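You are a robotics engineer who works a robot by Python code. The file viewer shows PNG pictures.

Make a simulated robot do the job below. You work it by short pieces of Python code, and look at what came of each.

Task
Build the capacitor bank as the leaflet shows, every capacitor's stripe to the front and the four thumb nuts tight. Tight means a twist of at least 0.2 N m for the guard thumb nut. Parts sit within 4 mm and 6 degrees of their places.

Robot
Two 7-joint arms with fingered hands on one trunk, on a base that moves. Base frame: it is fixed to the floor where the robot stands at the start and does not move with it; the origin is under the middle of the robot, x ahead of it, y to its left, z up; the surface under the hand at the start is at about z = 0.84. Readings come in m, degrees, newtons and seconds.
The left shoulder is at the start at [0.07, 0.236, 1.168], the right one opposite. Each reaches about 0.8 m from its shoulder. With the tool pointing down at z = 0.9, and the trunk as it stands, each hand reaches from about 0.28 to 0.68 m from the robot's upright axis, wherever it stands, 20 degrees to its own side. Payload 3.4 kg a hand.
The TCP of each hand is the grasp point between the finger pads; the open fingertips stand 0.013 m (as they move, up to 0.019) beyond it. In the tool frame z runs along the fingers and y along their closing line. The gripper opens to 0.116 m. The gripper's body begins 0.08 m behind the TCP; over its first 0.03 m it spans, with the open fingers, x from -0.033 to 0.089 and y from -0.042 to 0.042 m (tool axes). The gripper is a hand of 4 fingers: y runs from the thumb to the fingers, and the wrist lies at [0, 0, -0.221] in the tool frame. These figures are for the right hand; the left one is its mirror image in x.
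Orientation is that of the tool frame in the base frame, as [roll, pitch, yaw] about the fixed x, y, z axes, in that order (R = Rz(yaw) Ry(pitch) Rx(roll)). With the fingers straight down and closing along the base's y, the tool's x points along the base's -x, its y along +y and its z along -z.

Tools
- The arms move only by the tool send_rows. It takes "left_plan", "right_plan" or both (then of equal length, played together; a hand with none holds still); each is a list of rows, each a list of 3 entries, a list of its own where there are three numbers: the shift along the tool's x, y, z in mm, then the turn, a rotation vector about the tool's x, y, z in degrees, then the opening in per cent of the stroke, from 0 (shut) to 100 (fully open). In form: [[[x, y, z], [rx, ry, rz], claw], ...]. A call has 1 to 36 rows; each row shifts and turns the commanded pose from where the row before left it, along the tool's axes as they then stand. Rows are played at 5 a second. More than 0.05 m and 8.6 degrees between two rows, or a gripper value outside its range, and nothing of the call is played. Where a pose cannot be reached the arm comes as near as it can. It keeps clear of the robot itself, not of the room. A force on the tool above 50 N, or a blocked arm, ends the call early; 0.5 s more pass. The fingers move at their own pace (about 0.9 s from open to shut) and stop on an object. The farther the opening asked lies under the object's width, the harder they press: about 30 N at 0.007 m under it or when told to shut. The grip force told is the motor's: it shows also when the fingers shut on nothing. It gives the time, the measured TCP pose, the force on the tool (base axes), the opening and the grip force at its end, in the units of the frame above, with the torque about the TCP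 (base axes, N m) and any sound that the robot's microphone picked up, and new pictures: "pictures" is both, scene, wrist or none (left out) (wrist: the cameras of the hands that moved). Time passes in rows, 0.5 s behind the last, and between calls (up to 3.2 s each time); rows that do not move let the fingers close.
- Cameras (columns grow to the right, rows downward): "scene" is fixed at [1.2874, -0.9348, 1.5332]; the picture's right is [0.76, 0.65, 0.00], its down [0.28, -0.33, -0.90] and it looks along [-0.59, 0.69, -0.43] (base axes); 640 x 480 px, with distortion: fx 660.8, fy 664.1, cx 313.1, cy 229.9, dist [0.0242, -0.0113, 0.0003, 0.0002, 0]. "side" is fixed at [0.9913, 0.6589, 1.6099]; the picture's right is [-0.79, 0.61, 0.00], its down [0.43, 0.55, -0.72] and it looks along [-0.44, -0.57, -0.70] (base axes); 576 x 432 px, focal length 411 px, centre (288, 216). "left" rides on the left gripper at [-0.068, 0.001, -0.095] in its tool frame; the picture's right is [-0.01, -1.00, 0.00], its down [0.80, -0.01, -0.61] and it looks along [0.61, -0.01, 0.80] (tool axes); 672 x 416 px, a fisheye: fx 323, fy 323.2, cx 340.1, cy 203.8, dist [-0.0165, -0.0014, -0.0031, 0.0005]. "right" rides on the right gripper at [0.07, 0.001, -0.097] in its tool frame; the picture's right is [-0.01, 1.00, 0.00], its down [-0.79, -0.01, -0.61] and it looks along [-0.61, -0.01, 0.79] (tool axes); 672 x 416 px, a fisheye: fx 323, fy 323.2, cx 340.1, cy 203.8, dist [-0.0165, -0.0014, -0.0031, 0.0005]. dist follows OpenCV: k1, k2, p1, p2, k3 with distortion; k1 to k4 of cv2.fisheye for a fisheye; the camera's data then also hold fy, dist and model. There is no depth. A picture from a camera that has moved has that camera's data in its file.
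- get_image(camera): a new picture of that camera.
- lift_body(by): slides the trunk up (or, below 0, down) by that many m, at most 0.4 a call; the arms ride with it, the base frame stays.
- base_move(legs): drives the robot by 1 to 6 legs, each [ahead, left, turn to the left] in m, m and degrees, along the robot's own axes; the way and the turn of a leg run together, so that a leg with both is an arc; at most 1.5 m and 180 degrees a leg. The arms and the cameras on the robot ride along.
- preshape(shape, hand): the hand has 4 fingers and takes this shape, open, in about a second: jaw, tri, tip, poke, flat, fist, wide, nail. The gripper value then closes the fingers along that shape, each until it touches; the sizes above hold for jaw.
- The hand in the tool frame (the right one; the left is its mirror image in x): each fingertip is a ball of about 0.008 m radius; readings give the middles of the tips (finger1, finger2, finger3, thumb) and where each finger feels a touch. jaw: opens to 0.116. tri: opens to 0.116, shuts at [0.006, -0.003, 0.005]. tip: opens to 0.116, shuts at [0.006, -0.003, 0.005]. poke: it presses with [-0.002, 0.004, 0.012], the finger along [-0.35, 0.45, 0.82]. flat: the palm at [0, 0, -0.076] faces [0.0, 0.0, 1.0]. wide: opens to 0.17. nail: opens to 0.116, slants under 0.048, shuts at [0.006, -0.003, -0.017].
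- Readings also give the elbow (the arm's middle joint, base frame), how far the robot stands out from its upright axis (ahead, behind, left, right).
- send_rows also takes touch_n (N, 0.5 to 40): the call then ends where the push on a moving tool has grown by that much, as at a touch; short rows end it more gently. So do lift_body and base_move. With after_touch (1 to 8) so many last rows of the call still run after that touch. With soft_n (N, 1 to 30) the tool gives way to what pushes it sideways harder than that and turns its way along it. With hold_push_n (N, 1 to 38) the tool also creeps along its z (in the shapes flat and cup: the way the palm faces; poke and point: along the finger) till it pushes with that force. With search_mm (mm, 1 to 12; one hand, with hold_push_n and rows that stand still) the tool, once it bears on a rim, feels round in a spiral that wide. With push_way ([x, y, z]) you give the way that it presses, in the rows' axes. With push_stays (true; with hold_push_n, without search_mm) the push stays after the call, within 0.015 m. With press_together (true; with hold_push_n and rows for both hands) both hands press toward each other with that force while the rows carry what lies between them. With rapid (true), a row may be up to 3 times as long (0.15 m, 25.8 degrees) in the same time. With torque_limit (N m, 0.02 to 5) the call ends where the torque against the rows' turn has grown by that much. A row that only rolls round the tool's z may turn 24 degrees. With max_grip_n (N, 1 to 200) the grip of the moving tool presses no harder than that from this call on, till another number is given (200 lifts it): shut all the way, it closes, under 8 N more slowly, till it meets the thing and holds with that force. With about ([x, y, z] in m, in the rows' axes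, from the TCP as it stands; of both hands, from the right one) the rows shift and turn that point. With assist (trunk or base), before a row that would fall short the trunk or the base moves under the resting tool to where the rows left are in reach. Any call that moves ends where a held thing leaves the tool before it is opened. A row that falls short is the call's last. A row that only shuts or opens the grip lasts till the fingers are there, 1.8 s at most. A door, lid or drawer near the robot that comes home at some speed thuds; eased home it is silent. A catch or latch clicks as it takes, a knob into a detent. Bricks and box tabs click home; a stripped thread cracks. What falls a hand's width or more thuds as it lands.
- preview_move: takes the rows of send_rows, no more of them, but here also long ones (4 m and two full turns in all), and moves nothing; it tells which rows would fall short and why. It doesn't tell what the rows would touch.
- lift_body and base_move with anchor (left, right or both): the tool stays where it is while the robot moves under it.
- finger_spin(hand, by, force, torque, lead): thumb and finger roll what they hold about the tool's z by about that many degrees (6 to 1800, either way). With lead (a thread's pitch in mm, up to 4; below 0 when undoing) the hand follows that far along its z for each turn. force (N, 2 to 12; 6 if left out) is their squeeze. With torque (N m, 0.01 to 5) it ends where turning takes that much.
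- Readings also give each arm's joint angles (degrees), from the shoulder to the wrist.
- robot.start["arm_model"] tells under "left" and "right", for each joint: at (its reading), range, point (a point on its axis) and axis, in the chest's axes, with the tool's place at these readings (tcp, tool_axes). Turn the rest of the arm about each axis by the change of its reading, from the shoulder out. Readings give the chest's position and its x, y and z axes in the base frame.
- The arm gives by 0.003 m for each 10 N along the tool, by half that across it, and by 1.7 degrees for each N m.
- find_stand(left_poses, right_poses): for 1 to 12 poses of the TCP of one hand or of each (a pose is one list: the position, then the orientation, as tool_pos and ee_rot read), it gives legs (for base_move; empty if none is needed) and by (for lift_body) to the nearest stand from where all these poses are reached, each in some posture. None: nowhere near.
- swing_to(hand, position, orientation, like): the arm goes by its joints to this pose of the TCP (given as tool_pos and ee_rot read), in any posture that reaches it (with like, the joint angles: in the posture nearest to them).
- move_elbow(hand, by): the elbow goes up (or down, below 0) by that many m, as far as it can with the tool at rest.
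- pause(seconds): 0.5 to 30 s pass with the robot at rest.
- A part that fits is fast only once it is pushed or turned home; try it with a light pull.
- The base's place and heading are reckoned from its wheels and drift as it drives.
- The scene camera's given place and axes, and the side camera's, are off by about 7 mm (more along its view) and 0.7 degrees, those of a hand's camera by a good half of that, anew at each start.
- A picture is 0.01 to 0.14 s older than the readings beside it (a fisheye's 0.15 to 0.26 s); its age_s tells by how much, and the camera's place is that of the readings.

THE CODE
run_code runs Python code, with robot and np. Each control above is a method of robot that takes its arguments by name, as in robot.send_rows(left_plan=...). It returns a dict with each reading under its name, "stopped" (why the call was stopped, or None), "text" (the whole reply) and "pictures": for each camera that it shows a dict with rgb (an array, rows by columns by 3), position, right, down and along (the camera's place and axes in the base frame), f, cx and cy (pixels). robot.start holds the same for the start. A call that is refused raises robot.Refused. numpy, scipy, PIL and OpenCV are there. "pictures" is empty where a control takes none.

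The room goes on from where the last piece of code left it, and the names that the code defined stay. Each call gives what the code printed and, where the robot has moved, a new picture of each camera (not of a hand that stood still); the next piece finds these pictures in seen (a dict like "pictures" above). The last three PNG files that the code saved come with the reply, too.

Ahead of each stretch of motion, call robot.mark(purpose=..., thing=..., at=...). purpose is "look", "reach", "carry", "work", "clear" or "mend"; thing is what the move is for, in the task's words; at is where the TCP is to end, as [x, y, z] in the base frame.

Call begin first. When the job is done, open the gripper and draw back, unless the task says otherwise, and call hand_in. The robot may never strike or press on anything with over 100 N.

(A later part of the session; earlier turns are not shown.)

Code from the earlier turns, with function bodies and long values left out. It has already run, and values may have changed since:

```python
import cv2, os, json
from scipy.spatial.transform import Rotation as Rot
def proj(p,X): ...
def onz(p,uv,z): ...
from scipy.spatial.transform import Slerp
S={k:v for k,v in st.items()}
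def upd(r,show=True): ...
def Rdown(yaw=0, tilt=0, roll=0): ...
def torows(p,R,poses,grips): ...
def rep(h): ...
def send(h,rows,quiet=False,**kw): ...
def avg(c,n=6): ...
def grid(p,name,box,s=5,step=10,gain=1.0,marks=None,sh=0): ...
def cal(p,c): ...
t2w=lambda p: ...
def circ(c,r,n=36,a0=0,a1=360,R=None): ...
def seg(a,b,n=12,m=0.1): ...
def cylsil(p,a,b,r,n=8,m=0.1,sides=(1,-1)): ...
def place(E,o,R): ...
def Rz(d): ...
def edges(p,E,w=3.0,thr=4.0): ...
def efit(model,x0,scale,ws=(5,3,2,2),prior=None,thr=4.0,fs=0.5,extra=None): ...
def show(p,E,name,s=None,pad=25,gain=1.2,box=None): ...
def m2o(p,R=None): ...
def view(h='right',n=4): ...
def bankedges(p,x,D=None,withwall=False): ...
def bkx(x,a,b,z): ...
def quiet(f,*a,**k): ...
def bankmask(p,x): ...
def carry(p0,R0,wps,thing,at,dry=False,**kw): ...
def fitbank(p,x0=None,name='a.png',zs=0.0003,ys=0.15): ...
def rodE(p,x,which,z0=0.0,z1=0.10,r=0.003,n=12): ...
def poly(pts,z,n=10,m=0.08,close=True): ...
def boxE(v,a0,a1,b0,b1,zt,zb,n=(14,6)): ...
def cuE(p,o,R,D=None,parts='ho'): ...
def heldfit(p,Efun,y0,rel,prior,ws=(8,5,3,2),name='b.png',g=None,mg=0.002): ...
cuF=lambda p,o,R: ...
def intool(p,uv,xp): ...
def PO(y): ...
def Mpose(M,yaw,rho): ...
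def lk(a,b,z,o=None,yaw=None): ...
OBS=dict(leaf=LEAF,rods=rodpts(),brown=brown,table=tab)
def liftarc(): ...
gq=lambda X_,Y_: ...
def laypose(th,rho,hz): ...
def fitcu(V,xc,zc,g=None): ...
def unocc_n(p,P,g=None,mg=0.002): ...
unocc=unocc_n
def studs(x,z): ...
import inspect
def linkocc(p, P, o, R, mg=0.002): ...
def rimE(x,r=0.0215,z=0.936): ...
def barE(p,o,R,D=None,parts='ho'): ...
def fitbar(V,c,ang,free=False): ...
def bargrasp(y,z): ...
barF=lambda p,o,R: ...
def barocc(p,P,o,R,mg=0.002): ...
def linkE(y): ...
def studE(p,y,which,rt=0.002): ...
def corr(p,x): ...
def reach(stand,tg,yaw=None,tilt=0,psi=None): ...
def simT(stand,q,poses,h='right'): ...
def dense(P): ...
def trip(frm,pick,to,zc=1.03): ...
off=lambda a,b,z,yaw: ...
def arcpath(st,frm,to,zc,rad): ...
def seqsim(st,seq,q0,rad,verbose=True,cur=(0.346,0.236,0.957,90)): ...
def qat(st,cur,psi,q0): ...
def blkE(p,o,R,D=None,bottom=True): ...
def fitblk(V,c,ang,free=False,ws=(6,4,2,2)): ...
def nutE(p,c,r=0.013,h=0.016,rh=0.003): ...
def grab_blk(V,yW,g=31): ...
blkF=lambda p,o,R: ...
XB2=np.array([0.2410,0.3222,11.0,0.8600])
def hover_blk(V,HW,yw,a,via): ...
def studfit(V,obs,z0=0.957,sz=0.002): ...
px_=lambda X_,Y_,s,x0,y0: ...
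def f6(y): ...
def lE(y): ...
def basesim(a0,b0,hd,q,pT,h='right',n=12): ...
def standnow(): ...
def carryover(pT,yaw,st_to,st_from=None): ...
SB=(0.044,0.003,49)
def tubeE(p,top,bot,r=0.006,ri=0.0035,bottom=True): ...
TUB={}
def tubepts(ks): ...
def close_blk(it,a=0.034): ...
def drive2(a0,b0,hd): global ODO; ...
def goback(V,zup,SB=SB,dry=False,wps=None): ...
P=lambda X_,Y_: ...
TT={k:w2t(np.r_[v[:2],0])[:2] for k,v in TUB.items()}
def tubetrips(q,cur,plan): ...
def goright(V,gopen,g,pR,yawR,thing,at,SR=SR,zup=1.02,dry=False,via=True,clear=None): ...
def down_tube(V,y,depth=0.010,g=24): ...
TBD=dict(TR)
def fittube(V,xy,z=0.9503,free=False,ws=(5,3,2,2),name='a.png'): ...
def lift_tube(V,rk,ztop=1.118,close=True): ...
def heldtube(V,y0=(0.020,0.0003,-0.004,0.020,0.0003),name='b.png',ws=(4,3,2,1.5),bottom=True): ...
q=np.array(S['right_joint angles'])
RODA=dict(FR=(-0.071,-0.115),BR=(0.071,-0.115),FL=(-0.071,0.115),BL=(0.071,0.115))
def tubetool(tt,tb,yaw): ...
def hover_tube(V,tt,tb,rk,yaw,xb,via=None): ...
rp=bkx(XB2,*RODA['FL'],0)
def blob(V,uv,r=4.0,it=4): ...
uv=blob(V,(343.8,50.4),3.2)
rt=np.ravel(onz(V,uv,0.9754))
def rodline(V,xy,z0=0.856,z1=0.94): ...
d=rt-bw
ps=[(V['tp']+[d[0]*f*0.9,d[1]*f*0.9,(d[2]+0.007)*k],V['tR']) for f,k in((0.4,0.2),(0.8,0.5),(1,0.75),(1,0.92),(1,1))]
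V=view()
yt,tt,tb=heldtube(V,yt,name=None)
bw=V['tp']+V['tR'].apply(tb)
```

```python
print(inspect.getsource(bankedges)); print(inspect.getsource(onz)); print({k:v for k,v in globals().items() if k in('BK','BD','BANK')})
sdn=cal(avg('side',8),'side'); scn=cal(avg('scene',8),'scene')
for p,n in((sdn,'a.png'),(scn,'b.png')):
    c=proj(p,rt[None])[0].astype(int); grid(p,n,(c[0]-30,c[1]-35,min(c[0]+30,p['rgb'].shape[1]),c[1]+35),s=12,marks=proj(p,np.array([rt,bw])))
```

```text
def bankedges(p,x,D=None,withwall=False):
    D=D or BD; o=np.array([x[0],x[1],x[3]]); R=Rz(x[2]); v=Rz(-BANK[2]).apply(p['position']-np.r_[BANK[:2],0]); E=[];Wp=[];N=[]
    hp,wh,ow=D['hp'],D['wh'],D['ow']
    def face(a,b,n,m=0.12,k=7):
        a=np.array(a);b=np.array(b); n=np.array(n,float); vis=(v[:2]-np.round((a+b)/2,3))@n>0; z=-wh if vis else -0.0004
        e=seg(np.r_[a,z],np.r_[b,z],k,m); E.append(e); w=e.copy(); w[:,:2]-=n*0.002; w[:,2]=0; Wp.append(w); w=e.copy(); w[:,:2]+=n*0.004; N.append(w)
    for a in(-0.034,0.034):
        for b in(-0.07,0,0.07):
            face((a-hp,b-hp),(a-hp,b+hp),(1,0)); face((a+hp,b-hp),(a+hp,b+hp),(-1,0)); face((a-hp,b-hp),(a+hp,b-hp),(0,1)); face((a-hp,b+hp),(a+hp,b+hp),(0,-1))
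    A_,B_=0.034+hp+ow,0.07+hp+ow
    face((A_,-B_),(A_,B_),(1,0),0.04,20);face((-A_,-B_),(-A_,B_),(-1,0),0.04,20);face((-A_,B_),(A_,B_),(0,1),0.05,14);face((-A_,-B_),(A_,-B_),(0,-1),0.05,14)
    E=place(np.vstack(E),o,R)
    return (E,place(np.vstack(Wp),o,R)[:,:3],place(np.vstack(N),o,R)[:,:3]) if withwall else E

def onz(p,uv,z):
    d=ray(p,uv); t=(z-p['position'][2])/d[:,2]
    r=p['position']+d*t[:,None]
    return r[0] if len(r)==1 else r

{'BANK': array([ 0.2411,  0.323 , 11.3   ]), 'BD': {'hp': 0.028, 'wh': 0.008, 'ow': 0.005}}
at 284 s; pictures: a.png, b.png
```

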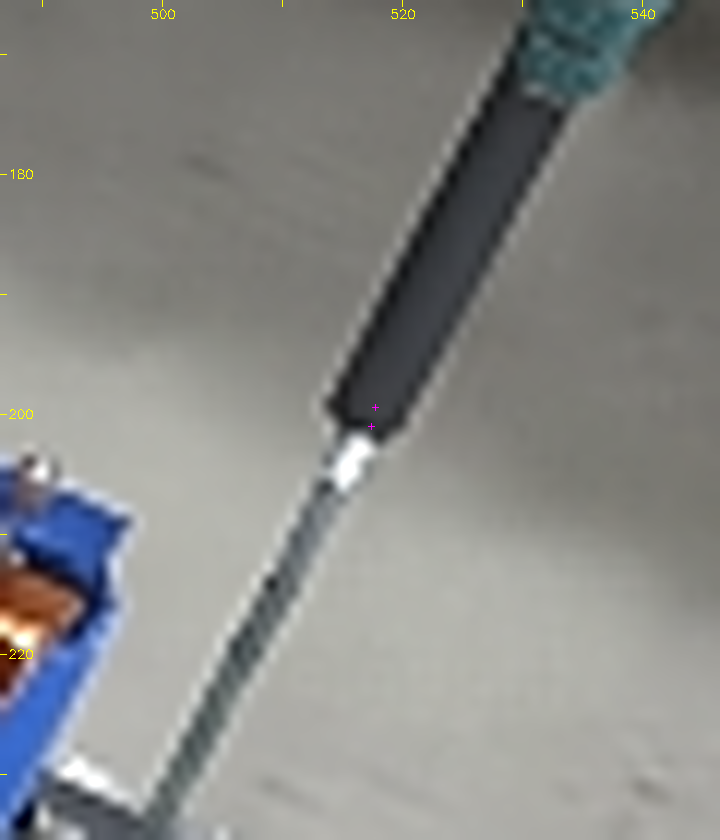

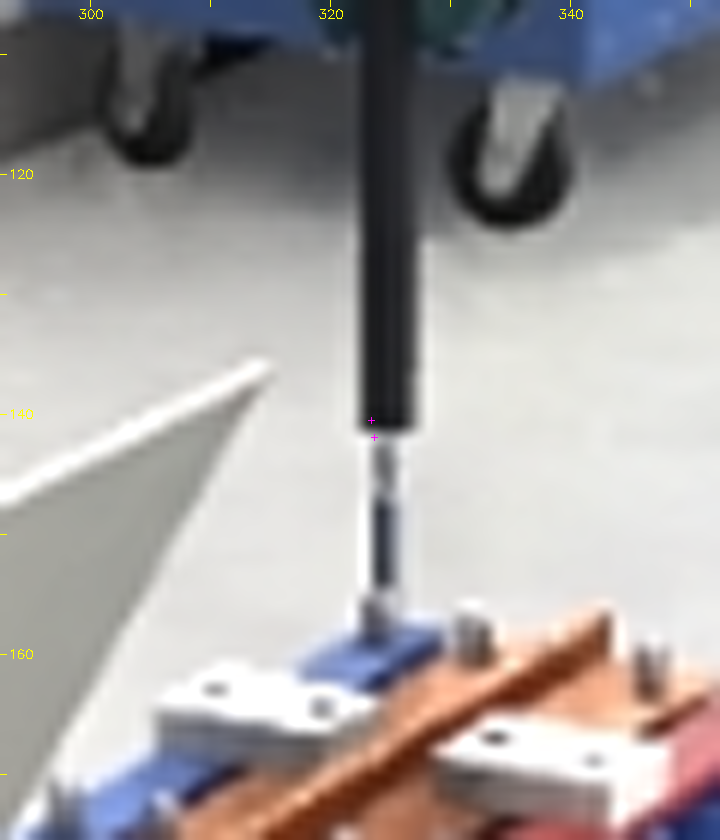

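```python
def lineoff(p,A,B,r,n=14,w=2.5):
    """sideways offset (m, along the picture's normal) of a cylinder's two edges from the model, along A->B"""
    Eo=[]
    for sgn in(1,-1):
        E=cylsil(p,A,B,r,n,0.0,sides=(sgn,)); q,nn,ok=edges(p,E,w,2.0); uv=proj(p,E[:,:3]); Eo.append((((q-uv)*nn).sum(1),ok))
    ok=Eo[0][1]&Eo[1][1]; c=(Eo[0][0]+Eo[1][0])/2; wd=(Eo[0][0]-Eo[1][0])/2
    d=(A+B)/2-p['position']; u=np.cross(B-A,d); u/=np.linalg.norm(u); g=((proj(p,((A+B)/2+u*1e-3)[None])-proj(p,((A+B)/2)[None]))[0]@nn[n//2])/1e-3
    return c/g,ok,u,wd
def align_ext(V,tt,tb,rt,cams=('side','scene'),zr=(0.935,0.958)):
    bw=V['tp']+V['tR'].apply(tb); tw=V['tp']+V['tR'].apply(tt); A=[];b=[]
    for c in cams:
        p=cal(avg(c,8),c)
        o1,k1,u,w1=lineoff(p,bw+(tw-bw)*0.06,bw+(tw-bw)*0.5,TBD['r']); o2,k2,u2,w2=lineoff(p,np.r_[rt[:2],zr[0]],np.r_[rt[:2],zr[1]],0.003,w=1.8)
        if k1.sum()<4 or k2.sum()<4: print(c,'hidden'); continue
        m=(rt-bw)@u+np.median(o2[k2])-np.median(o1[k1]); A.append(u[:2]); b.append(m); print(c,'u',u.round(2),'tube %.2f±%.2f rod %.2f±%.2f'%(np.median(o1[k1])*1e3,np.std(o1[k1])*1e3,np.median(o2[k2])*1e3,np.std(o2[k2])*1e3),'rod-tube mm %.2f'%(m*1e3),'hand cam %.2f'%((rt-bw)@u*1e3))
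    if len(A)==2: d=np.linalg.solve(A,b); print('rod-tube world',d*1e3,'hand cam',(rt-bw)[:2]*1e3); return d
d=align_ext(V,tt,tb,rt,zr=(0.945,0.96))
```

```text
side u [ 0.27 -0.96 -0.01] tube 0.99±0.04 rod 1.20±0.62 rod-tube mm -0.68 hand cam -0.89
scene u [-0.76 -0.64 -0.  ] tube -3.98±0.14 rod 0.72±0.03 rod-tube mm 3.91 hand cam -0.80
rod-tube world [-4.6159 -0.5879] hand cam [0.1898 1.014 ]
at 284 s; pictures: none, as the robot has not moved
```

```python
def insert_tube(V,tb,dxy,rk):
    bw=V['tp']+V['tR'].apply(tb); tot=bw[2]-0.852+0.002
    zs=[0.001,0.003,0.005,0.007,0.010,0.014]; zs+=list(np.linspace(0.014,tot,15)[1:])
    robot.mark(purpose='carry',thing='black tube',at=[float(v) for v in m2o(V['tp']-[0,0,tot-0.002])])
    z1=S['right_tool_pos'][2]
    r=send('right',torows(V['tp'],V['tR'],[(V['tp']+[dxy[0],dxy[1],-z],V['tR']) for z in zs],[0]*len(zs)),touch_n=3); print('sank',round((z1-S['right_tool_pos'][2])*1e3,1),'of',round(tot*1e3-2,1)); return r
r=insert_tube(V,tb,[-0.0003,0.0006],'FL')
V=view(); grid(V,'a.png',(200,0,500,240),s=4)
```

```text
t 290.0 stopped None
right pos [0.1369, 0.4485, 0.951] rot [179.3, -0.8, -77.7] F [0.3, 0.0, 0.4] T [-0.03, 0.0, -0.04] w 0.0055 gf 8.0 q [67.3, -10.8, -89.2, 60.7, 69.0, -83.9, -58.1] elb [0.3302, 0.2187, 1.2181]
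  > right joints allow a turn about the tool's z of: [240.0, -110.0]
sank 128.4 of 127.6
at 290 s; pictures: scene, right, side, a.png
```

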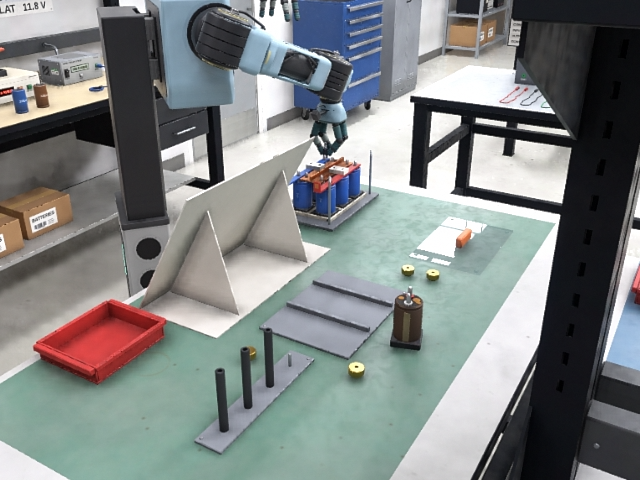

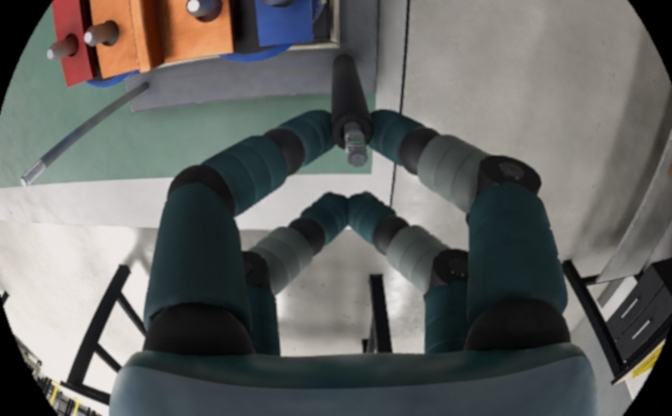

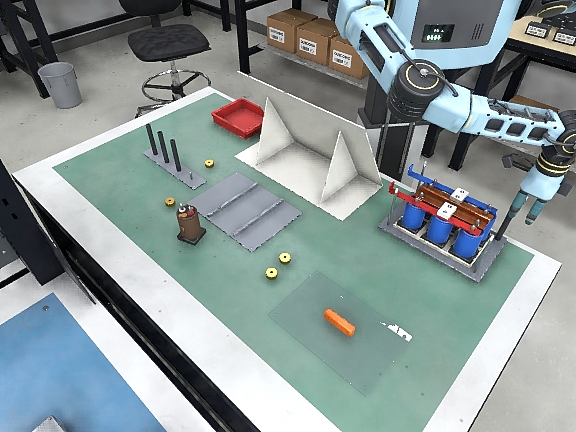

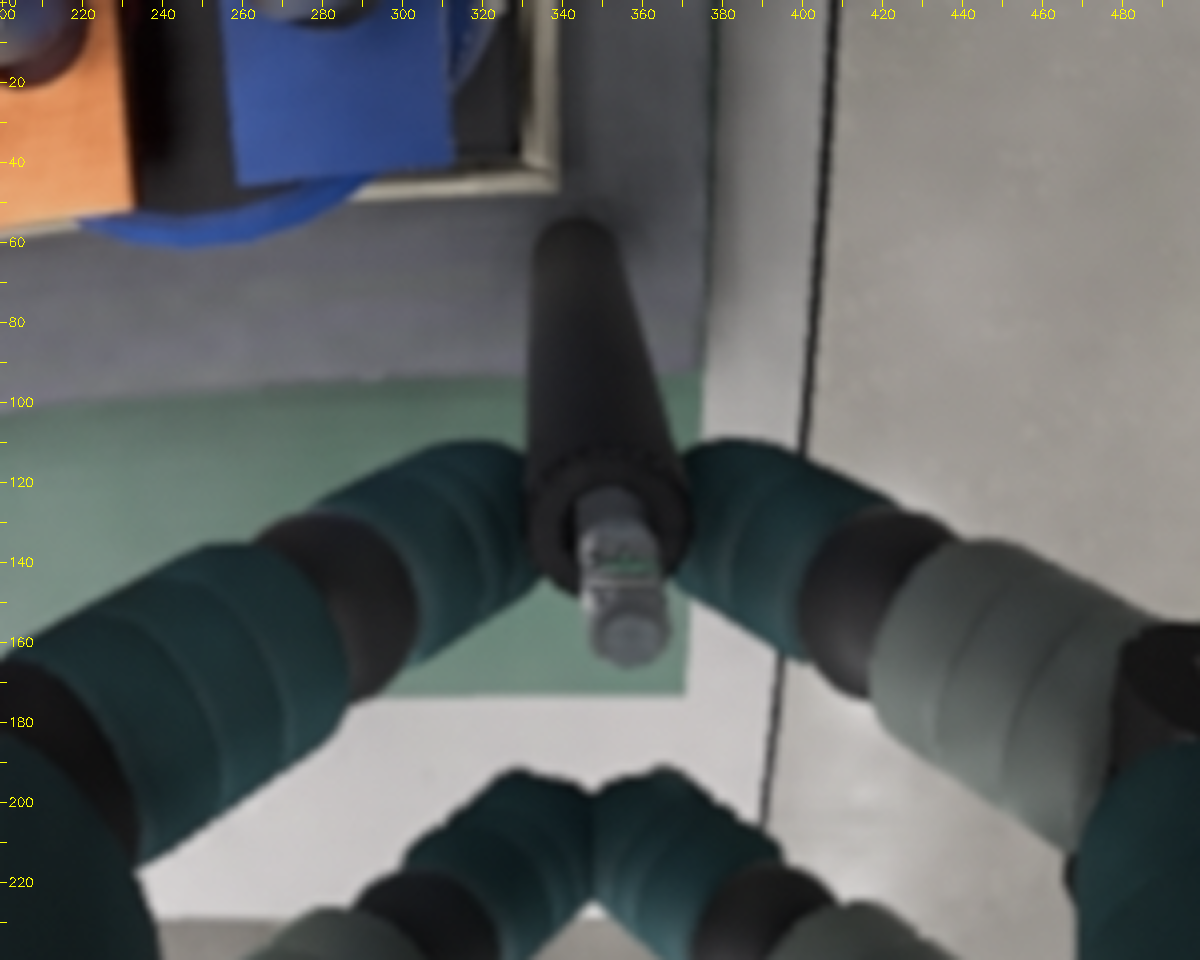

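```python
OBS['tubes']=tubepts(['T2','T3','T4'])
pk=off(*TT['T2'],1.0,20)
r=goright(V,24,24,pk[:3],20,'black tube',t2w([*pk[:2],0.945]),SR=(0.08,-0.13,0),clear='black tube',via=False)
V=view(); uv=proj(V,TUB['T2'][None,:3])[0]; print(uv); y=fittube(V,TUB['T2'][:2],ws=(8,5,3,2))
```

```text
clearance mm,row,sphere {'leaf': (140, 8, 28), 'rods': (12, 0, 12), 'brown': (356, 12, 28), 'table': (143, 12, 0), 'tubes': (557, 12, 28)}
arm clearance mm 67 row 0 Dmax 0.520 q end [ 69.  53. -78.  87.  78. -84. -77.] psi -6 elbow [ 0.5375 -0.0946  1.2564]
13 [0.6087 0.1998 1.    ] 69.00199832897535
drive: leaflet clearance 94 tcp path [[0.606, 0.193, 1.0], [0.656, 0.025, 1.0], [0.665, -0.149, 1.0], [0.633, -0.321, 1.0]] [ 0.591 -0.43   1.   ] column a max 0.095
t 295.0 stopped None
right pos [0.5565, 0.329, 0.9965] rot [-179.9, 0.3, -98.0] F [-0.2, 0.0, 0.1] T [-0.02, 0.0, -0.01] w 0.027 gf 0.1 q [68.4, 53.4, -77.8, 86.3, 77.3, -83.4, -78.0] elb [0.5466, 0.0222, 1.2579]
  > right joints allow a turn about the tool's z of: [250.0, -90.0]
t 298.0 stopped None
leg [-0.0245 -0.1414] -49.01670333997734 now [ 0.0799 -0.1329  0.    ] -0.2980016710246556 [0.567, 0.263, 0.579, 0.507] [0.112, -0.1089, 1.3204]
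right pos [0.6798, -0.2932, 0.9974] rot [-179.8, 0.4, -147.5] F [-0.3, 0.6, 0.1] T [0.02, 0.01, 0.02] w 0.027 gf 0.0 q [68.4, 53.4, -77.8, 86.3, 77.3, -83.5, -77.9] elb [0.4409, -0.4839, 1.2567]
ODO [-0.0032 -0.0013 -0.5437] (np.float64(0.07988709230992705), np.float64(-0.1329342683840181), np.float64(0.45628832897534366), 1.3204)
[347.0556  82.0186]
fit n=69/64 med|r|=0.10 inl=0.91 sd [0.0003 0.0002 0.0013 0.0001 0.0001]
tube [ 0.6534 -0.3125  0.9507  0.0068  0.0035] in tool [ 0.0242 -0.0003  0.048 ]
a.png box (306, 11, 385, 120) s 8
at 298 s; pictures: scene, right, left, side, a.png
```

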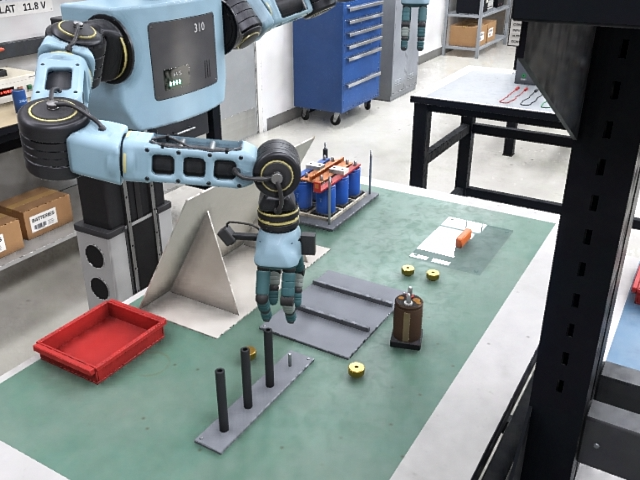

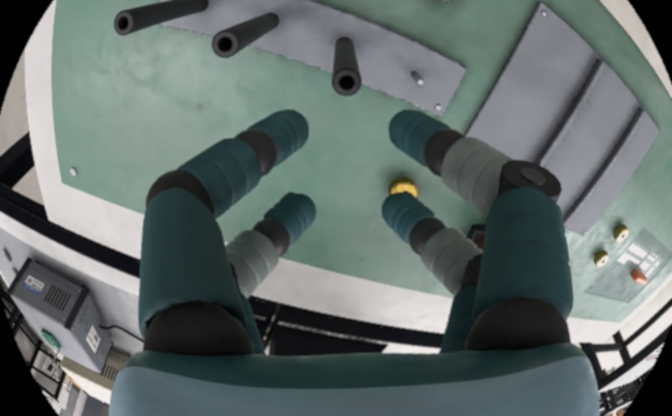

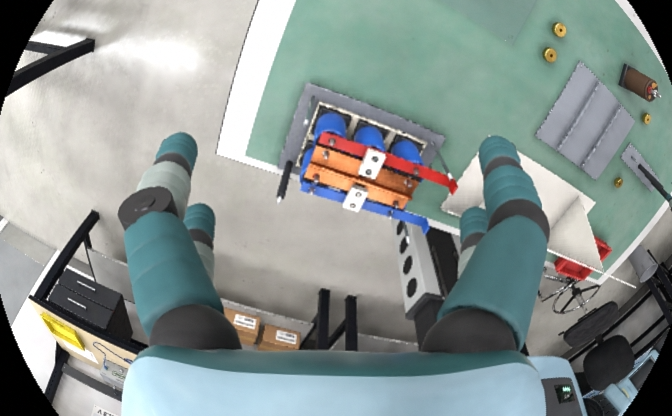

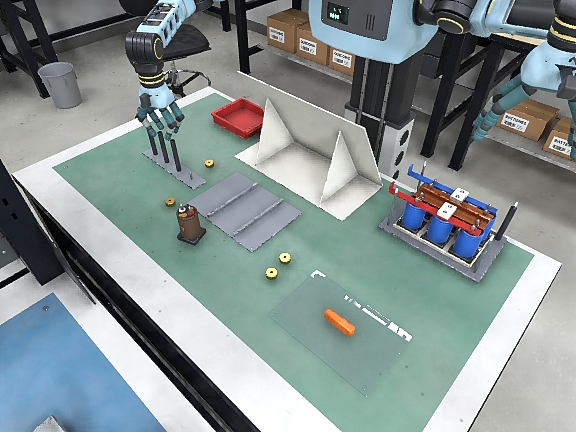

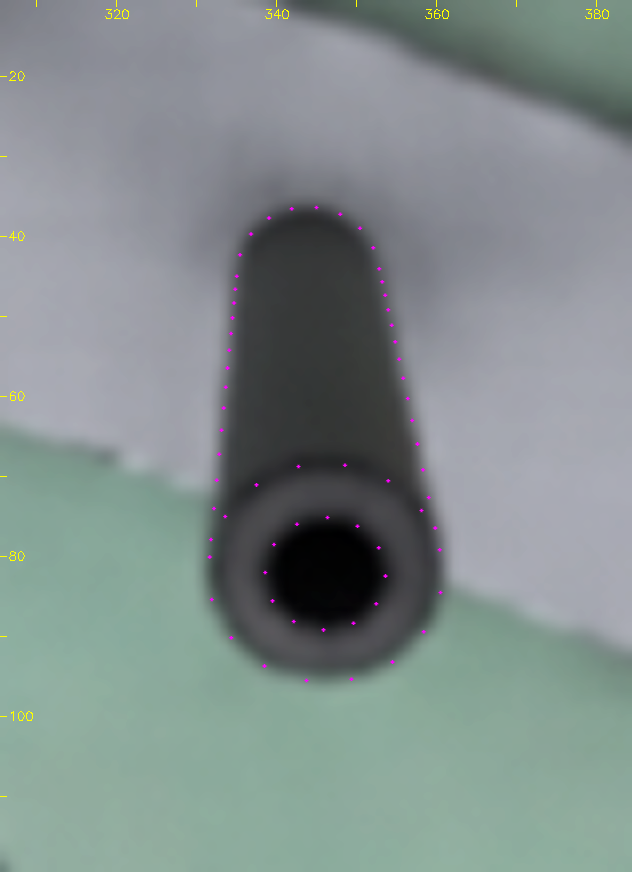

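```python
def down_tube(V,y,depth=0.010,g=24,x0=0.0187):
    yaw=np.degrees(np.arctan2(*(V['tR'].apply([-1,0,0])[[1,0]]))); tR=Rdown(yaw)
    tp=y[:3]-tR.apply([x0,0,0.005-depth]); d=tp-V['tp']; print('move',d)
    ps=[(V['tp']+[d[0]*f*0.97,d[1]*f*0.97,d[2]*k],Slerp([0,1],Rot.concatenate([V['tR'],tR]))(f)) for f,k in((0.45,0.15),(0.9,0.4),(1,0.62),(1,0.8),(1,0.93),(1,1))]
    return send('right',torows(V['tp'],V['tR'],ps,[g]*6),touch_n=4)
def fetch_tube(V,y,rk):
    r=down_tube(V,y); assert not r['stopped']
    V=view(); y=fittube(V,y[:2],y[2],name=None); it=V['tR'].inv().apply(y[:3]-V['tp'])
    assert abs(it[0]-0.019)<0.0016 and abs(it[1])<0.002,it
    r=lift_tube(V,rk); assert not r['stopped']
    V=view(); yt,tt,tb=heldtube(V,(it[0],0.0002,it[2]-0.001,it[0],-0.0005),ws=(6,4,2,1.5))
    assert basesim(*SB,np.array(S['right_joint angles']),None)>0.04 and S['right_touch'][0] is not None
    r=drive2(*SB); V=view(); return (V,)+heldtube(V,yt,name='a.png')
V,yt,tt,tb=fetch_tube(V,y,'BL')
```

```text
move [-0.0043 -0.003  -0.0532]
t 300.7 stopped None
right pos [0.6755, -0.296, 0.9456] rot [-179.9, 0.1, -147.5] F [-0.8, 0.2, -0.4] T [0.03, 0.01, 0.02] w 0.027 gf 0.1 q [63.3, 51.8, -79.3, 82.9, 74.7, -77.5, -78.8] elb [0.439, -0.4802, 1.2389]
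  > right joints allow a turn about the tool's z of: [250.0, -90.0]
fit n=66/64 med|r|=0.36 inl=0.92 sd [0.0005 0.0003 0.0011 0.0001 0.0001]
tube [ 0.6535 -0.3118  0.948   0.0068  0.0036] in tool [ 0.0173  0.0006 -0.0026]
Traceback (most recent call last):
  File "code134", line 14, in <module>
    V,yt,tt,tb=fetch_tube(V,y,'BL')
               ~~~~~~~~~~^^^^^^^^^^
  File "code134", line 9, in fetch_tube
    assert abs(it[0]-0.019)<0.0016 and abs(it[1])<0.002,it
           ^^^^^^^^^^^^^^^^^^^^^^^^^^^^^^^^^^^^^^^^^^^^
AssertionError: [ 0.0173  0.0006 -0.0026]
at 301 s; pictures: scene, right, side
```

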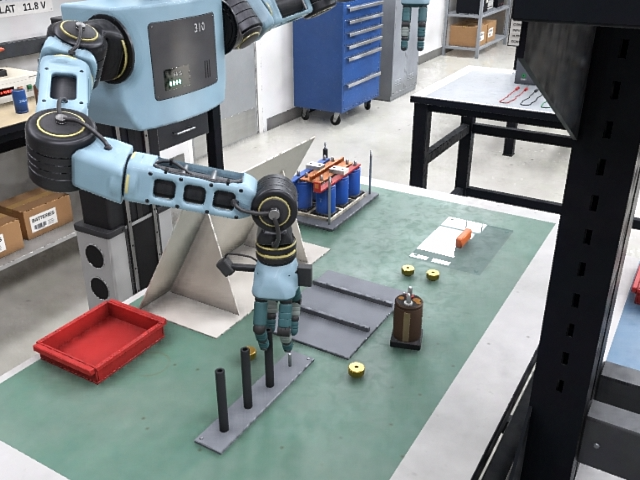

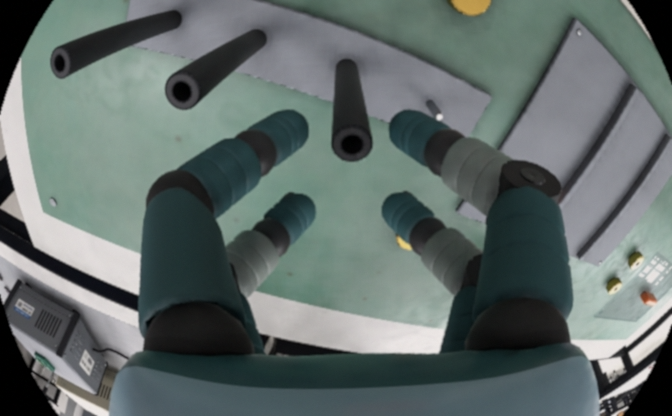

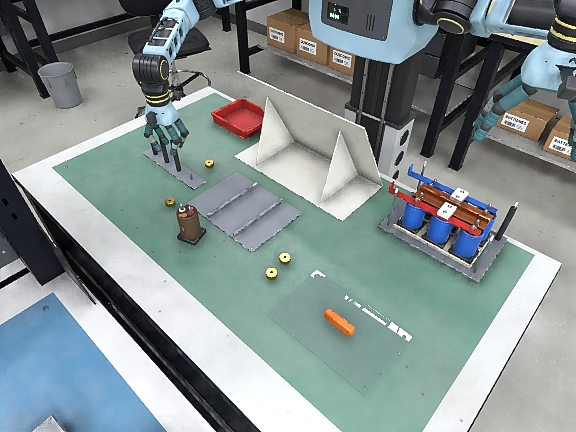

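```python
def fetch2(V,it,rk):
    r=lift_tube(V,rk); assert not r['stopped']
    V=view(); yt,tt,tb=heldtube(V,(it[0],0.0002,it[2]-0.001,it[0],-0.0005),ws=(6,4,2,1.5))
    assert basesim(*SB,np.array(S['right_joint angles']),None)>0.04 and S['right_touch'][0] is not None
    r=drive2(*SB); V=view(); return (V,)+heldtube(V,yt,name='a.png')
V=view(); V,yt,tt,tb=fetch2(V,(0.018,0.0005,-0.004),'BL')
```

```text
t 302.9 stopped None
right pos [0.6754, -0.296, 0.9454] rot [-179.9, 0.1, -147.5] F [-0.6, -0.1, 0.5] T [-0.03, -0.01, 0.0] w 0.0056 gf 4.0 q [63.2, 51.8, -79.3, 82.9, 74.7, -77.5, -78.8] elb [0.439, -0.4802, 1.2389]
  > right joints allow a turn about the tool's z of: [250.0, -90.0]
[[0.0191, 0.0133, 0.0052], [-0.0191, 0.0068, 0.0029], [-0.0185, -0.0069, 0.002], [0.0194, -0.0121, 0.0051]] [[0.0168, 0.0084, 0.0051], None, None, [0.0176, -0.0057, 0.0047]]
Traceback (most recent call last):
  File "code135", line 6, in <module>
    V=view(); V,yt,tt,tb=fetch2(V,(0.018,0.0005,-0.004),'BL')
                         ~~~~~~^^^^^^^^^^^^^^^^^^^^^^^^^^^^^^
  File "code135", line 2, in fetch2
    r=lift_tube(V,rk); assert not r['stopped']
  File "code126", line 2, in lift_tube
    if close: r=send('right',[Z+[0]]*5,max_grip_n=8); print(S['right_fingertips'],S['right_touch']); assert S['right_grip_force']>5
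                                                                                                            ^^^^^^^^^^^^^^^^^^^^^^^
AssertionError
at 303 s; pictures: scene, right, side
```

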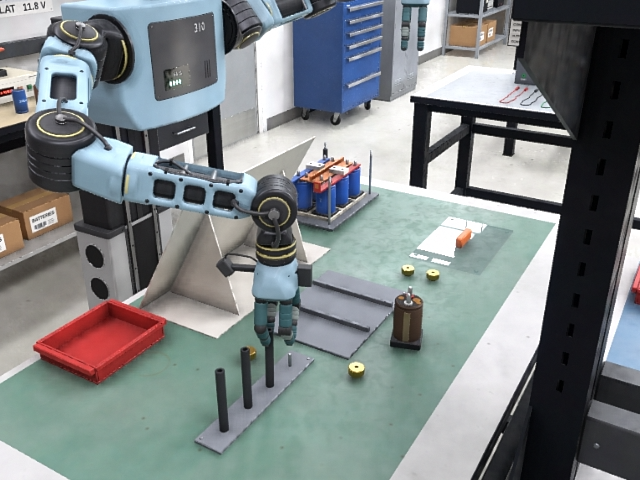

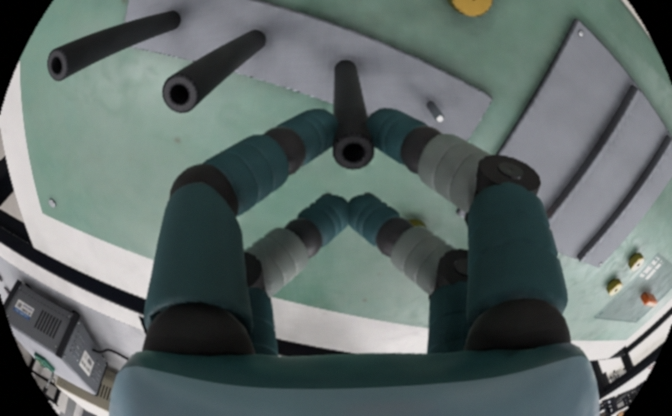

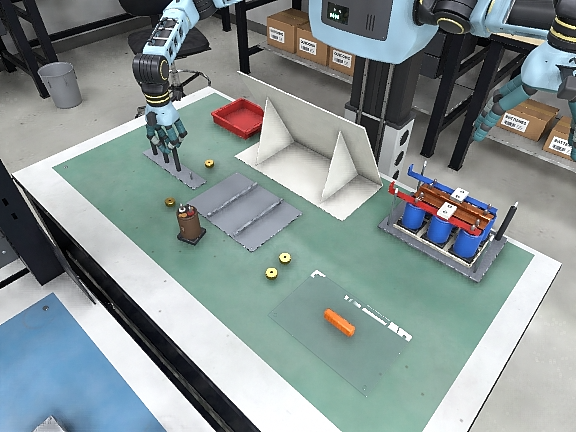

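```python
V=view(); yt,tt,tb=heldtube(V,(0.0155,0.0008,-0.005,0.0175,-0.0005),ws=(6,4,2,1.5))
r=robot.pause(seconds=0.5); upd(r); rep('right'); print(S['right_fingertips'],S['right_touch'])
V=view(); yt,tt,tb=heldtube(V,yt)
```

```text
fit n=69/64 med|r|=0.15 inl=0.99 sd [0.0004 0.0001 0.0008 0.0002 0.0001]
tube top [ 0.0156  0.0012 -0.0054] bottom [ 0.0174 -0.0002  0.1011]
b.png box (308, 34, 393, 194) s 5.625
t 303.4 stopped None
right pos [0.6754, -0.296, 0.9454] rot [-179.9, 0.1, -147.5] F [0.0, -0.2, 0.1] T [0.01, 0.03, 0.04] w 0.0051 gf 3.1 q [63.2, 51.8, -79.3, 82.9, 74.7, -77.5, -78.8] elb [0.439, -0.4802, 1.2389]
[[0.0191, 0.0133, 0.0052], [-0.0191, 0.0068, 0.0029], [-0.0186, -0.0069, 0.0045], [0.0194, -0.0121, 0.0051]] [[0.0169, 0.008, 0.005], None, None, [0.0174, -0.0067, 0.0045]]
fit n=69/64 med|r|=0.19 inl=1.00 sd [0.0004 0.0001 0.0008 0.0002 0.0001]
tube top [ 0.0157  0.0011 -0.0056] bottom [ 0.0175 -0.0002  0.1009]
b.png box (308, 34, 393, 194) s 5.625
at 303 s; pictures: scene, side, b.png
```

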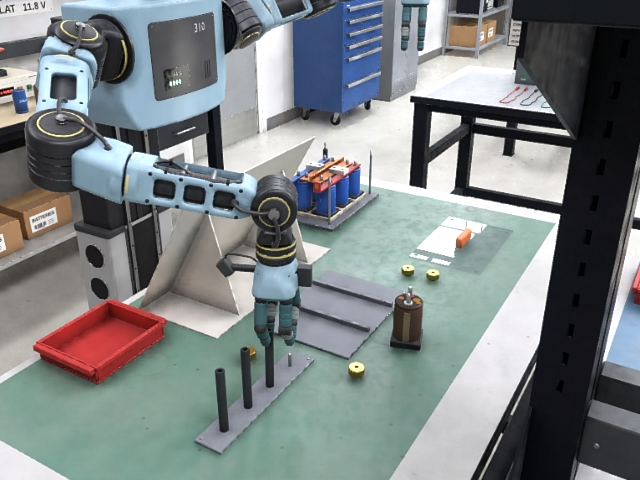

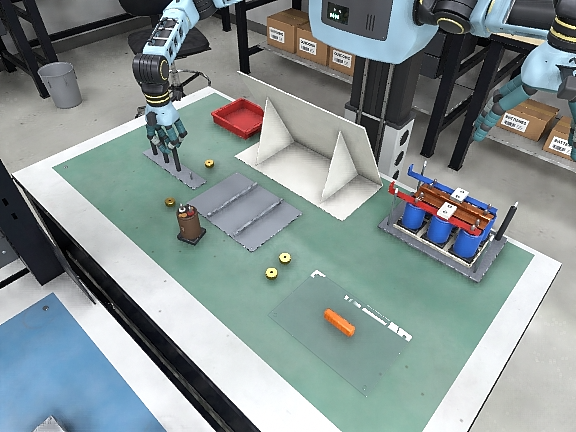

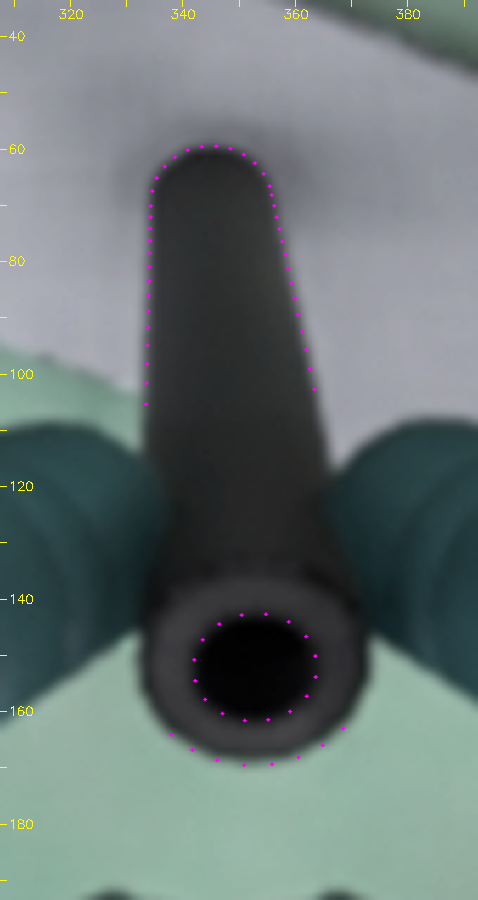

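```python
r=lift_tube(V,'BL',close=False); print(S['right_fingertips'],S['right_touch'])
V=view(); yt0=yt; yt,tt,tb=heldtube(V,yt,ws=(6,4,2,1.5))
assert not r['stopped'] and abs(yt[0]-yt0[0])<0.0012 and basesim(*SB,np.array(S['right_joint angles']),None)>0.04
r=drive2(*SB); V=view(); yt,tt,tb=heldtube(V,yt,name=None)
r=hover_tube(V,tt,tb,'BL',90,XB2)
V=view(); yt,tt,tb=heldtube(V,yt,name=None); rp=bkx(XB2,*RODA['BL'],0)
grid(V,'a.png',(260,0,420,120),s=7,marks=proj(V,np.array([np.r_[rp[:2],0.9754],np.r_[rp[:2],0.852]])))
```

```text
t 305.9 stopped None
right pos [0.6763, -0.2965, 1.1176] rot [-179.9, 0.1, -147.5] F [-0.1, 0.3, -0.9] T [-0.03, -0.01, 0.02] w 0.0045 gf 4.0 q [78.9, 55.8, -71.8, 90.8, 83.6, -98.9, -76.6] elb [0.4452, -0.4935, 1.2972]
  > right joints allow a turn about the tool's z of: [250.0, -90.0]
[[0.0191, 0.0133, 0.0052], [-0.0193, 0.0062, 0.0036], [-0.0186, -0.0069, 0.0045], [0.0191, -0.0111, 0.005]] [[0.0171, 0.0072, 0.0046], None, None, [0.0165, -0.0062, 0.005]]
fit n=69/64 med|r|=0.14 inl=0.97 sd [0.0004 0.0001 0.0007 0.0002 0.0001]
tube top [ 0.0151  0.0015 -0.0059] bottom [ 0.0173 -0.0017  0.1006]
b.png box (306, 34, 394, 196) s 5.555555555555555
drive: leaflet clearance 130 tcp path [[0.591, -0.435, 1.117], [0.648, -0.27, 1.117], [0.667, -0.097, 1.117], [0.645, 0.076, 1.117]] [0.608 0.186 1.117] column a max 0.094
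t 308.7 stopped None
leg [0.025  0.1427] 48.558279154771085 now [0.0396 0.0067 0.    ] 51.256288328975344 [0.563, 0.263, 0.578, 0.518] [0.0456, 0.0186, 1.3205]
right pos [0.5494, 0.3368, 1.1162] rot [-180.0, 0.1, -96.8] F [0.5, 0.0, -0.3] T [-0.03, 0.02, -0.01] w 0.004 gf 3.5 q [78.9, 55.9, -71.8, 90.8, 83.6, -98.9, -76.7] elb [0.5527, 0.0337, 1.2953]
ODO [-0.0035 -0.0007 -1.321 ] (np.float64(0.039590040265937564), np.float64(0.006709269227158189), np.float64(50.47904832897534), 1.3205)
fit n=69/64 med|r|=0.16 inl=0.99 sd [0.0004 0.0001 0.0007 0.0002 0.0001]
tube top [ 0.015   0.0009 -0.0056] bottom [0.0177 0.0005 0.1008]
rows 10
clearance mm,row,sphere {'leaf': (199, 3, 28), 'rods': (124, 9, 12)}
arm clearance mm 130 row 9 Dmax 0.495 q end [ 83.  10. -77.  74.  80. -98. -67.] psi -13 elbow [0.4625 0.1087 1.2912]
t 311.3 stopped None
right pos [0.28, 0.4755, 1.1136] rot [179.7, 1.2, -77.4] F [-0.6, -0.4, 0.0] T [0.02, 0.01, 0.01] w 0.0042 gf 3.8 q [82.4, 10.6, -76.0, 73.9, 78.8, -98.6, -67.9] elb [0.4274, 0.206, 1.2889]
  > right joints allow a turn about the tool's z of: [250.0, -100.0]
fit n=69/64 med|r|=0.16 inl=1.00 sd [0.0004 0.0001 0.0007 0.0002 0.0001]
tube top [ 0.0139  0.0016 -0.0053] bottom [ 0.0173 -0.0018  0.1011]
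at 311 s; pictures: scene, right, left, side, b.png, a.png
```

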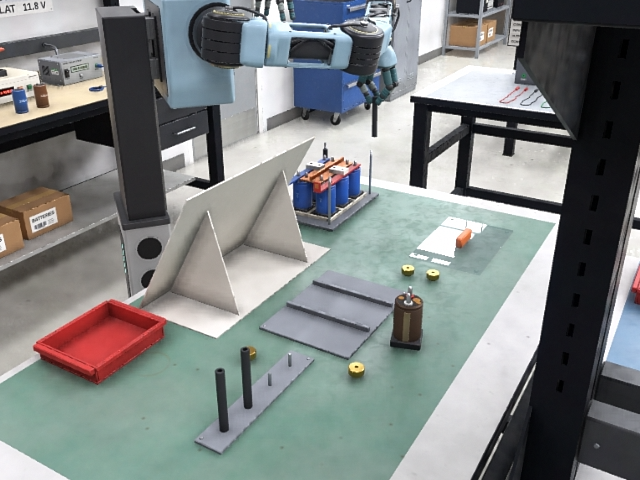

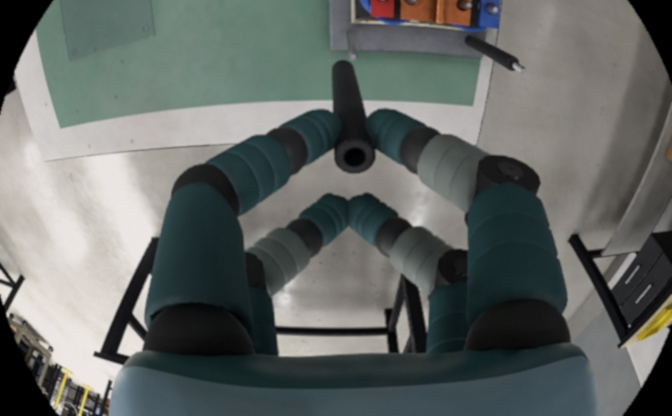

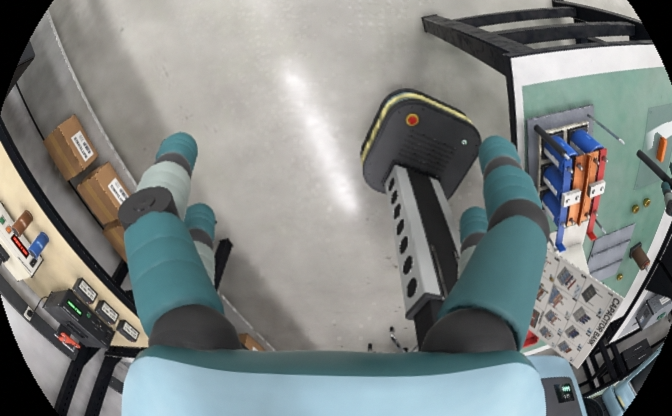

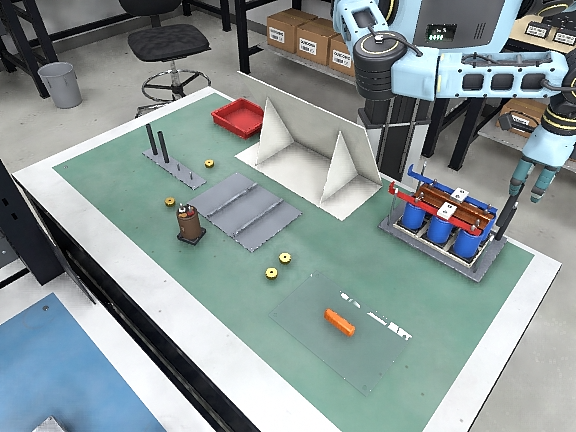

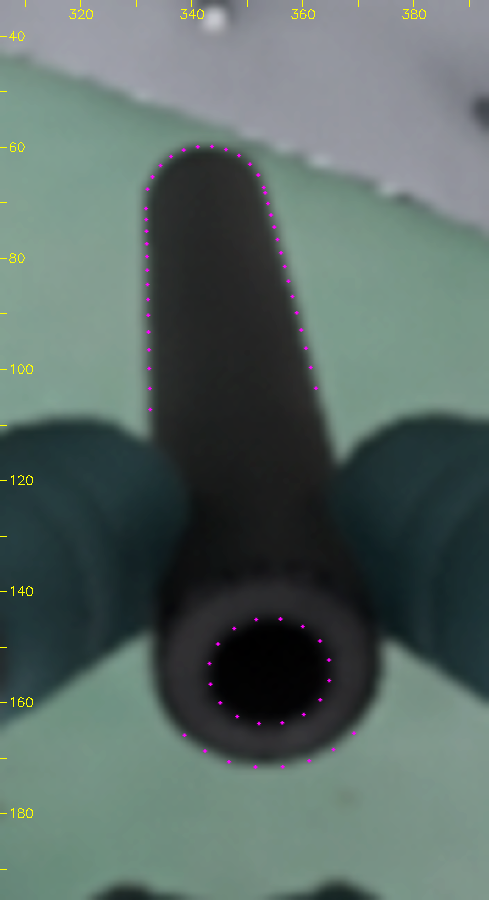

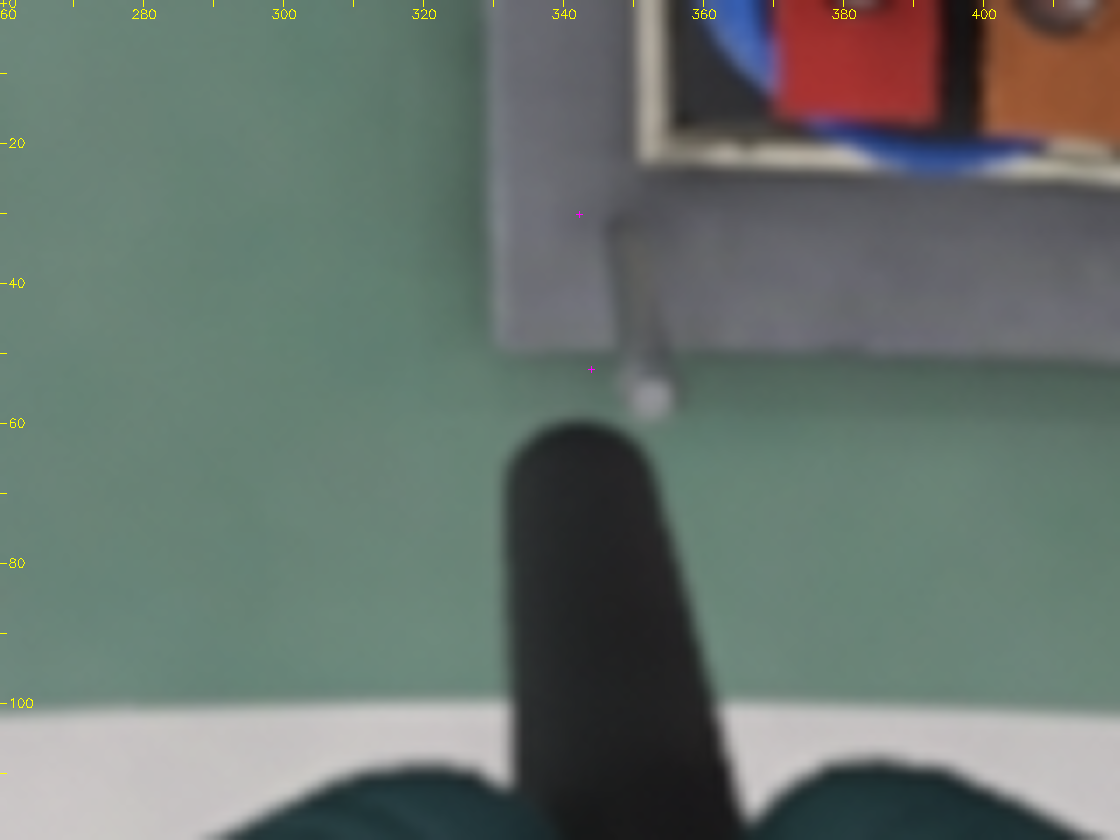

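```python
V=view(); yt,tt,tb=heldtube(V,yt,name=None)
uv=blob(V,(352.3,56.3),3.2); print(uv,blob(V,(520,68),3))
def approach_rod(V,uv,yt,tt,tb,gap=0.007,k=0.88):
    rt=np.ravel(onz(V,uv,0.9754)); bw=V['tp']+V['tR'].apply(tb); print('rod',rt,'tube',bw,'rod-tube in tool',V['tR'].inv().apply(rt-bw))
    d=rt-bw; ps=[(V['tp']+[d[0]*f*k,d[1]*f*k,(d[2]+gap)*kk],V['tR']) for f,kk in((0.4,0.2),(0.8,0.5),(1,0.75),(1,0.92),(1,1))]
    r=send('right',torows(V['tp'],V['tR'],ps,[0]*5))
    V2=view(); yt,tt,tb=heldtube(V2,yt,name=None); bw=V2['tp']+V2['tR'].apply(tb); print(bw,'rod-tube in tool',V2['tR'].inv().apply(rt-bw))
    return V2,rt,yt,tt,tb
def plateE(xb):
    o=np.r_[xb[:2],0]; R=Rz(xb[2]); L=[]
    for s_ in(-1,1):
        L.append(seg([-0.067,s_*0.103,0.859],[0.067,s_*0.103,0.859],24,0.03)); L.append(seg([s_*0.067,-0.103,0.859],[s_*0.067,0.103,0.859],30,0.03))
        for a in(-0.055,-0.037,-0.03,0.03,0.037,0.055): L.append(seg([a,s_*0.0875,0.943],[a,s_*0.04,0.943],10,0.05))
        for a0,a1 in((-0.055,-0.037),(-0.03,-0.004),(0.004,0.03),(0.037,0.055)): L.append(seg([a0,s_*0.0875,0.943],[a1,s_*0.0875,0.943],6,0.15))
    return place(np.vstack(L),o,R)
def relshift(V1,V2,xb):
    """apparent shift of the bank from picture V1 to V2 (pose noise)"""
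    E=plateE(xb); E=E[(proj(V1,E[:,:3])[:,1]<330)&(np.linalg.norm(E[:,:2]-V1['tp'][:2],axis=1)<0.2)]; q,n,ok=edges(V1,E,3,6.0); ok&=unocc(V1,E)&unocc(V2,E); E=E[ok]; q=q[ok]
    E[:,:3]=np.array([np.ravel(onz(V1,u,z)) for u,z in zip(q,E[:,2])])
    return efit(lambda y:[(V2,E+np.r_[y,0,0,0])],np.zeros(3),[1e-3]*3,(3,2,1.5),thr=6,prior=[.003,.003,.001])
V1=V; rt0=np.ravel(onz(V,uv,0.9754)); xb=XB2+np.r_[(rt0-bkx(XB2,*RODA['BL'],0))[:2],0,0]
V,rt,yt,tt,tb=approach_rod(V,uv,yt,tt,tb)
sh_=relshift(V1,V,xb); bw=V['tp']+V['tR'].apply(tb); d=(rt+sh_-bw); print('shift',sh_,'d',d)
grid(V,'a.png',(260,0,420,120),s=7,marks=proj(V,np.array([rt+sh_,np.r_[(rt+sh_)[:2],0.852],bw])))
if np.linalg.norm(d[:2])<0.0025 and np.linalg.norm(sh_[:2])<0.0025:
    r=insert_tube(V,tb,d[:2]*0.85,'BL'); V=view(); grid(V,'b.png',(200,0,500,240),s=4)
```

```text
fit n=69/64 med|r|=0.16 inl=1.00 sd [0.0004 0.0001 0.0007 0.0002 0.0001]
tube top [ 0.0138  0.0016 -0.0052] bottom [ 0.0173 -0.0018  0.1012]
[352.478   56.5184] [517.4783  68.8043]
rod [0.2821 0.4507 0.9754] tube [0.2896 0.4526 1.0125] rod-tube in tool [0.0012 0.0075 0.0371]
t 313.5 stopped None
right pos [0.273, 0.4741, 1.0812] rot [179.7, 1.3, -77.3] F [0.6, -0.4, -0.5] T [0.03, -0.01, 0.0] w 0.0034 gf 3.9 q [80.2, 10.7, -79.1, 74.7, 77.8, -94.8, -66.9] elb [0.4279, 0.2044, 1.2789]
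  > right joints allow a turn about the tool's z of: [250.0, -100.0]
fit n=69/64 med|r|=0.20 inl=1.00 sd [0.0004 0.0001 0.0007 0.0002 0.0001]
tube top [ 0.0141  0.0014 -0.0052] bottom [ 0.0179 -0.0008  0.1012]
[0.2814 0.4497 0.9816] rod-tube in tool [-0.0006 -0.0009  0.0062]
fit n=73/74 med|r|=0.18 inl=0.93 sd [0.0002 0.0001 0.0006]
shift [ 0.0015 -0.0012  0.0016] d [ 0.0022 -0.0002 -0.0046]
t 317.9 stopped stopped in row 14 (right hand): the force on the tool changed by as much as was asked; the commanded pose now lies on the row's line, as far along as the tool got
right pos [0.2726, 0.4742, 1.0122] rot [179.7, 1.2, -77.3] F [2.6, -1.2, -1.7] T [0.02, -0.05, 0.03] w 0.0041 gf 5.4 q [73.7, 10.1, -82.3, 72.3, 72.9, -88.4, -68.2] elb [0.4224, 0.197, 1.2467]
  > right joints allow a turn about the tool's z of: [250.0, -100.0]
  > stopped in row 14 (right hand): the force on the tool changed by as much as was asked; the commanded pose now lies on the row's line, as far along as the tool got
sank 69.0 of 129.6
at 318 s; pictures: scene, right, side, a.png, b.png
```

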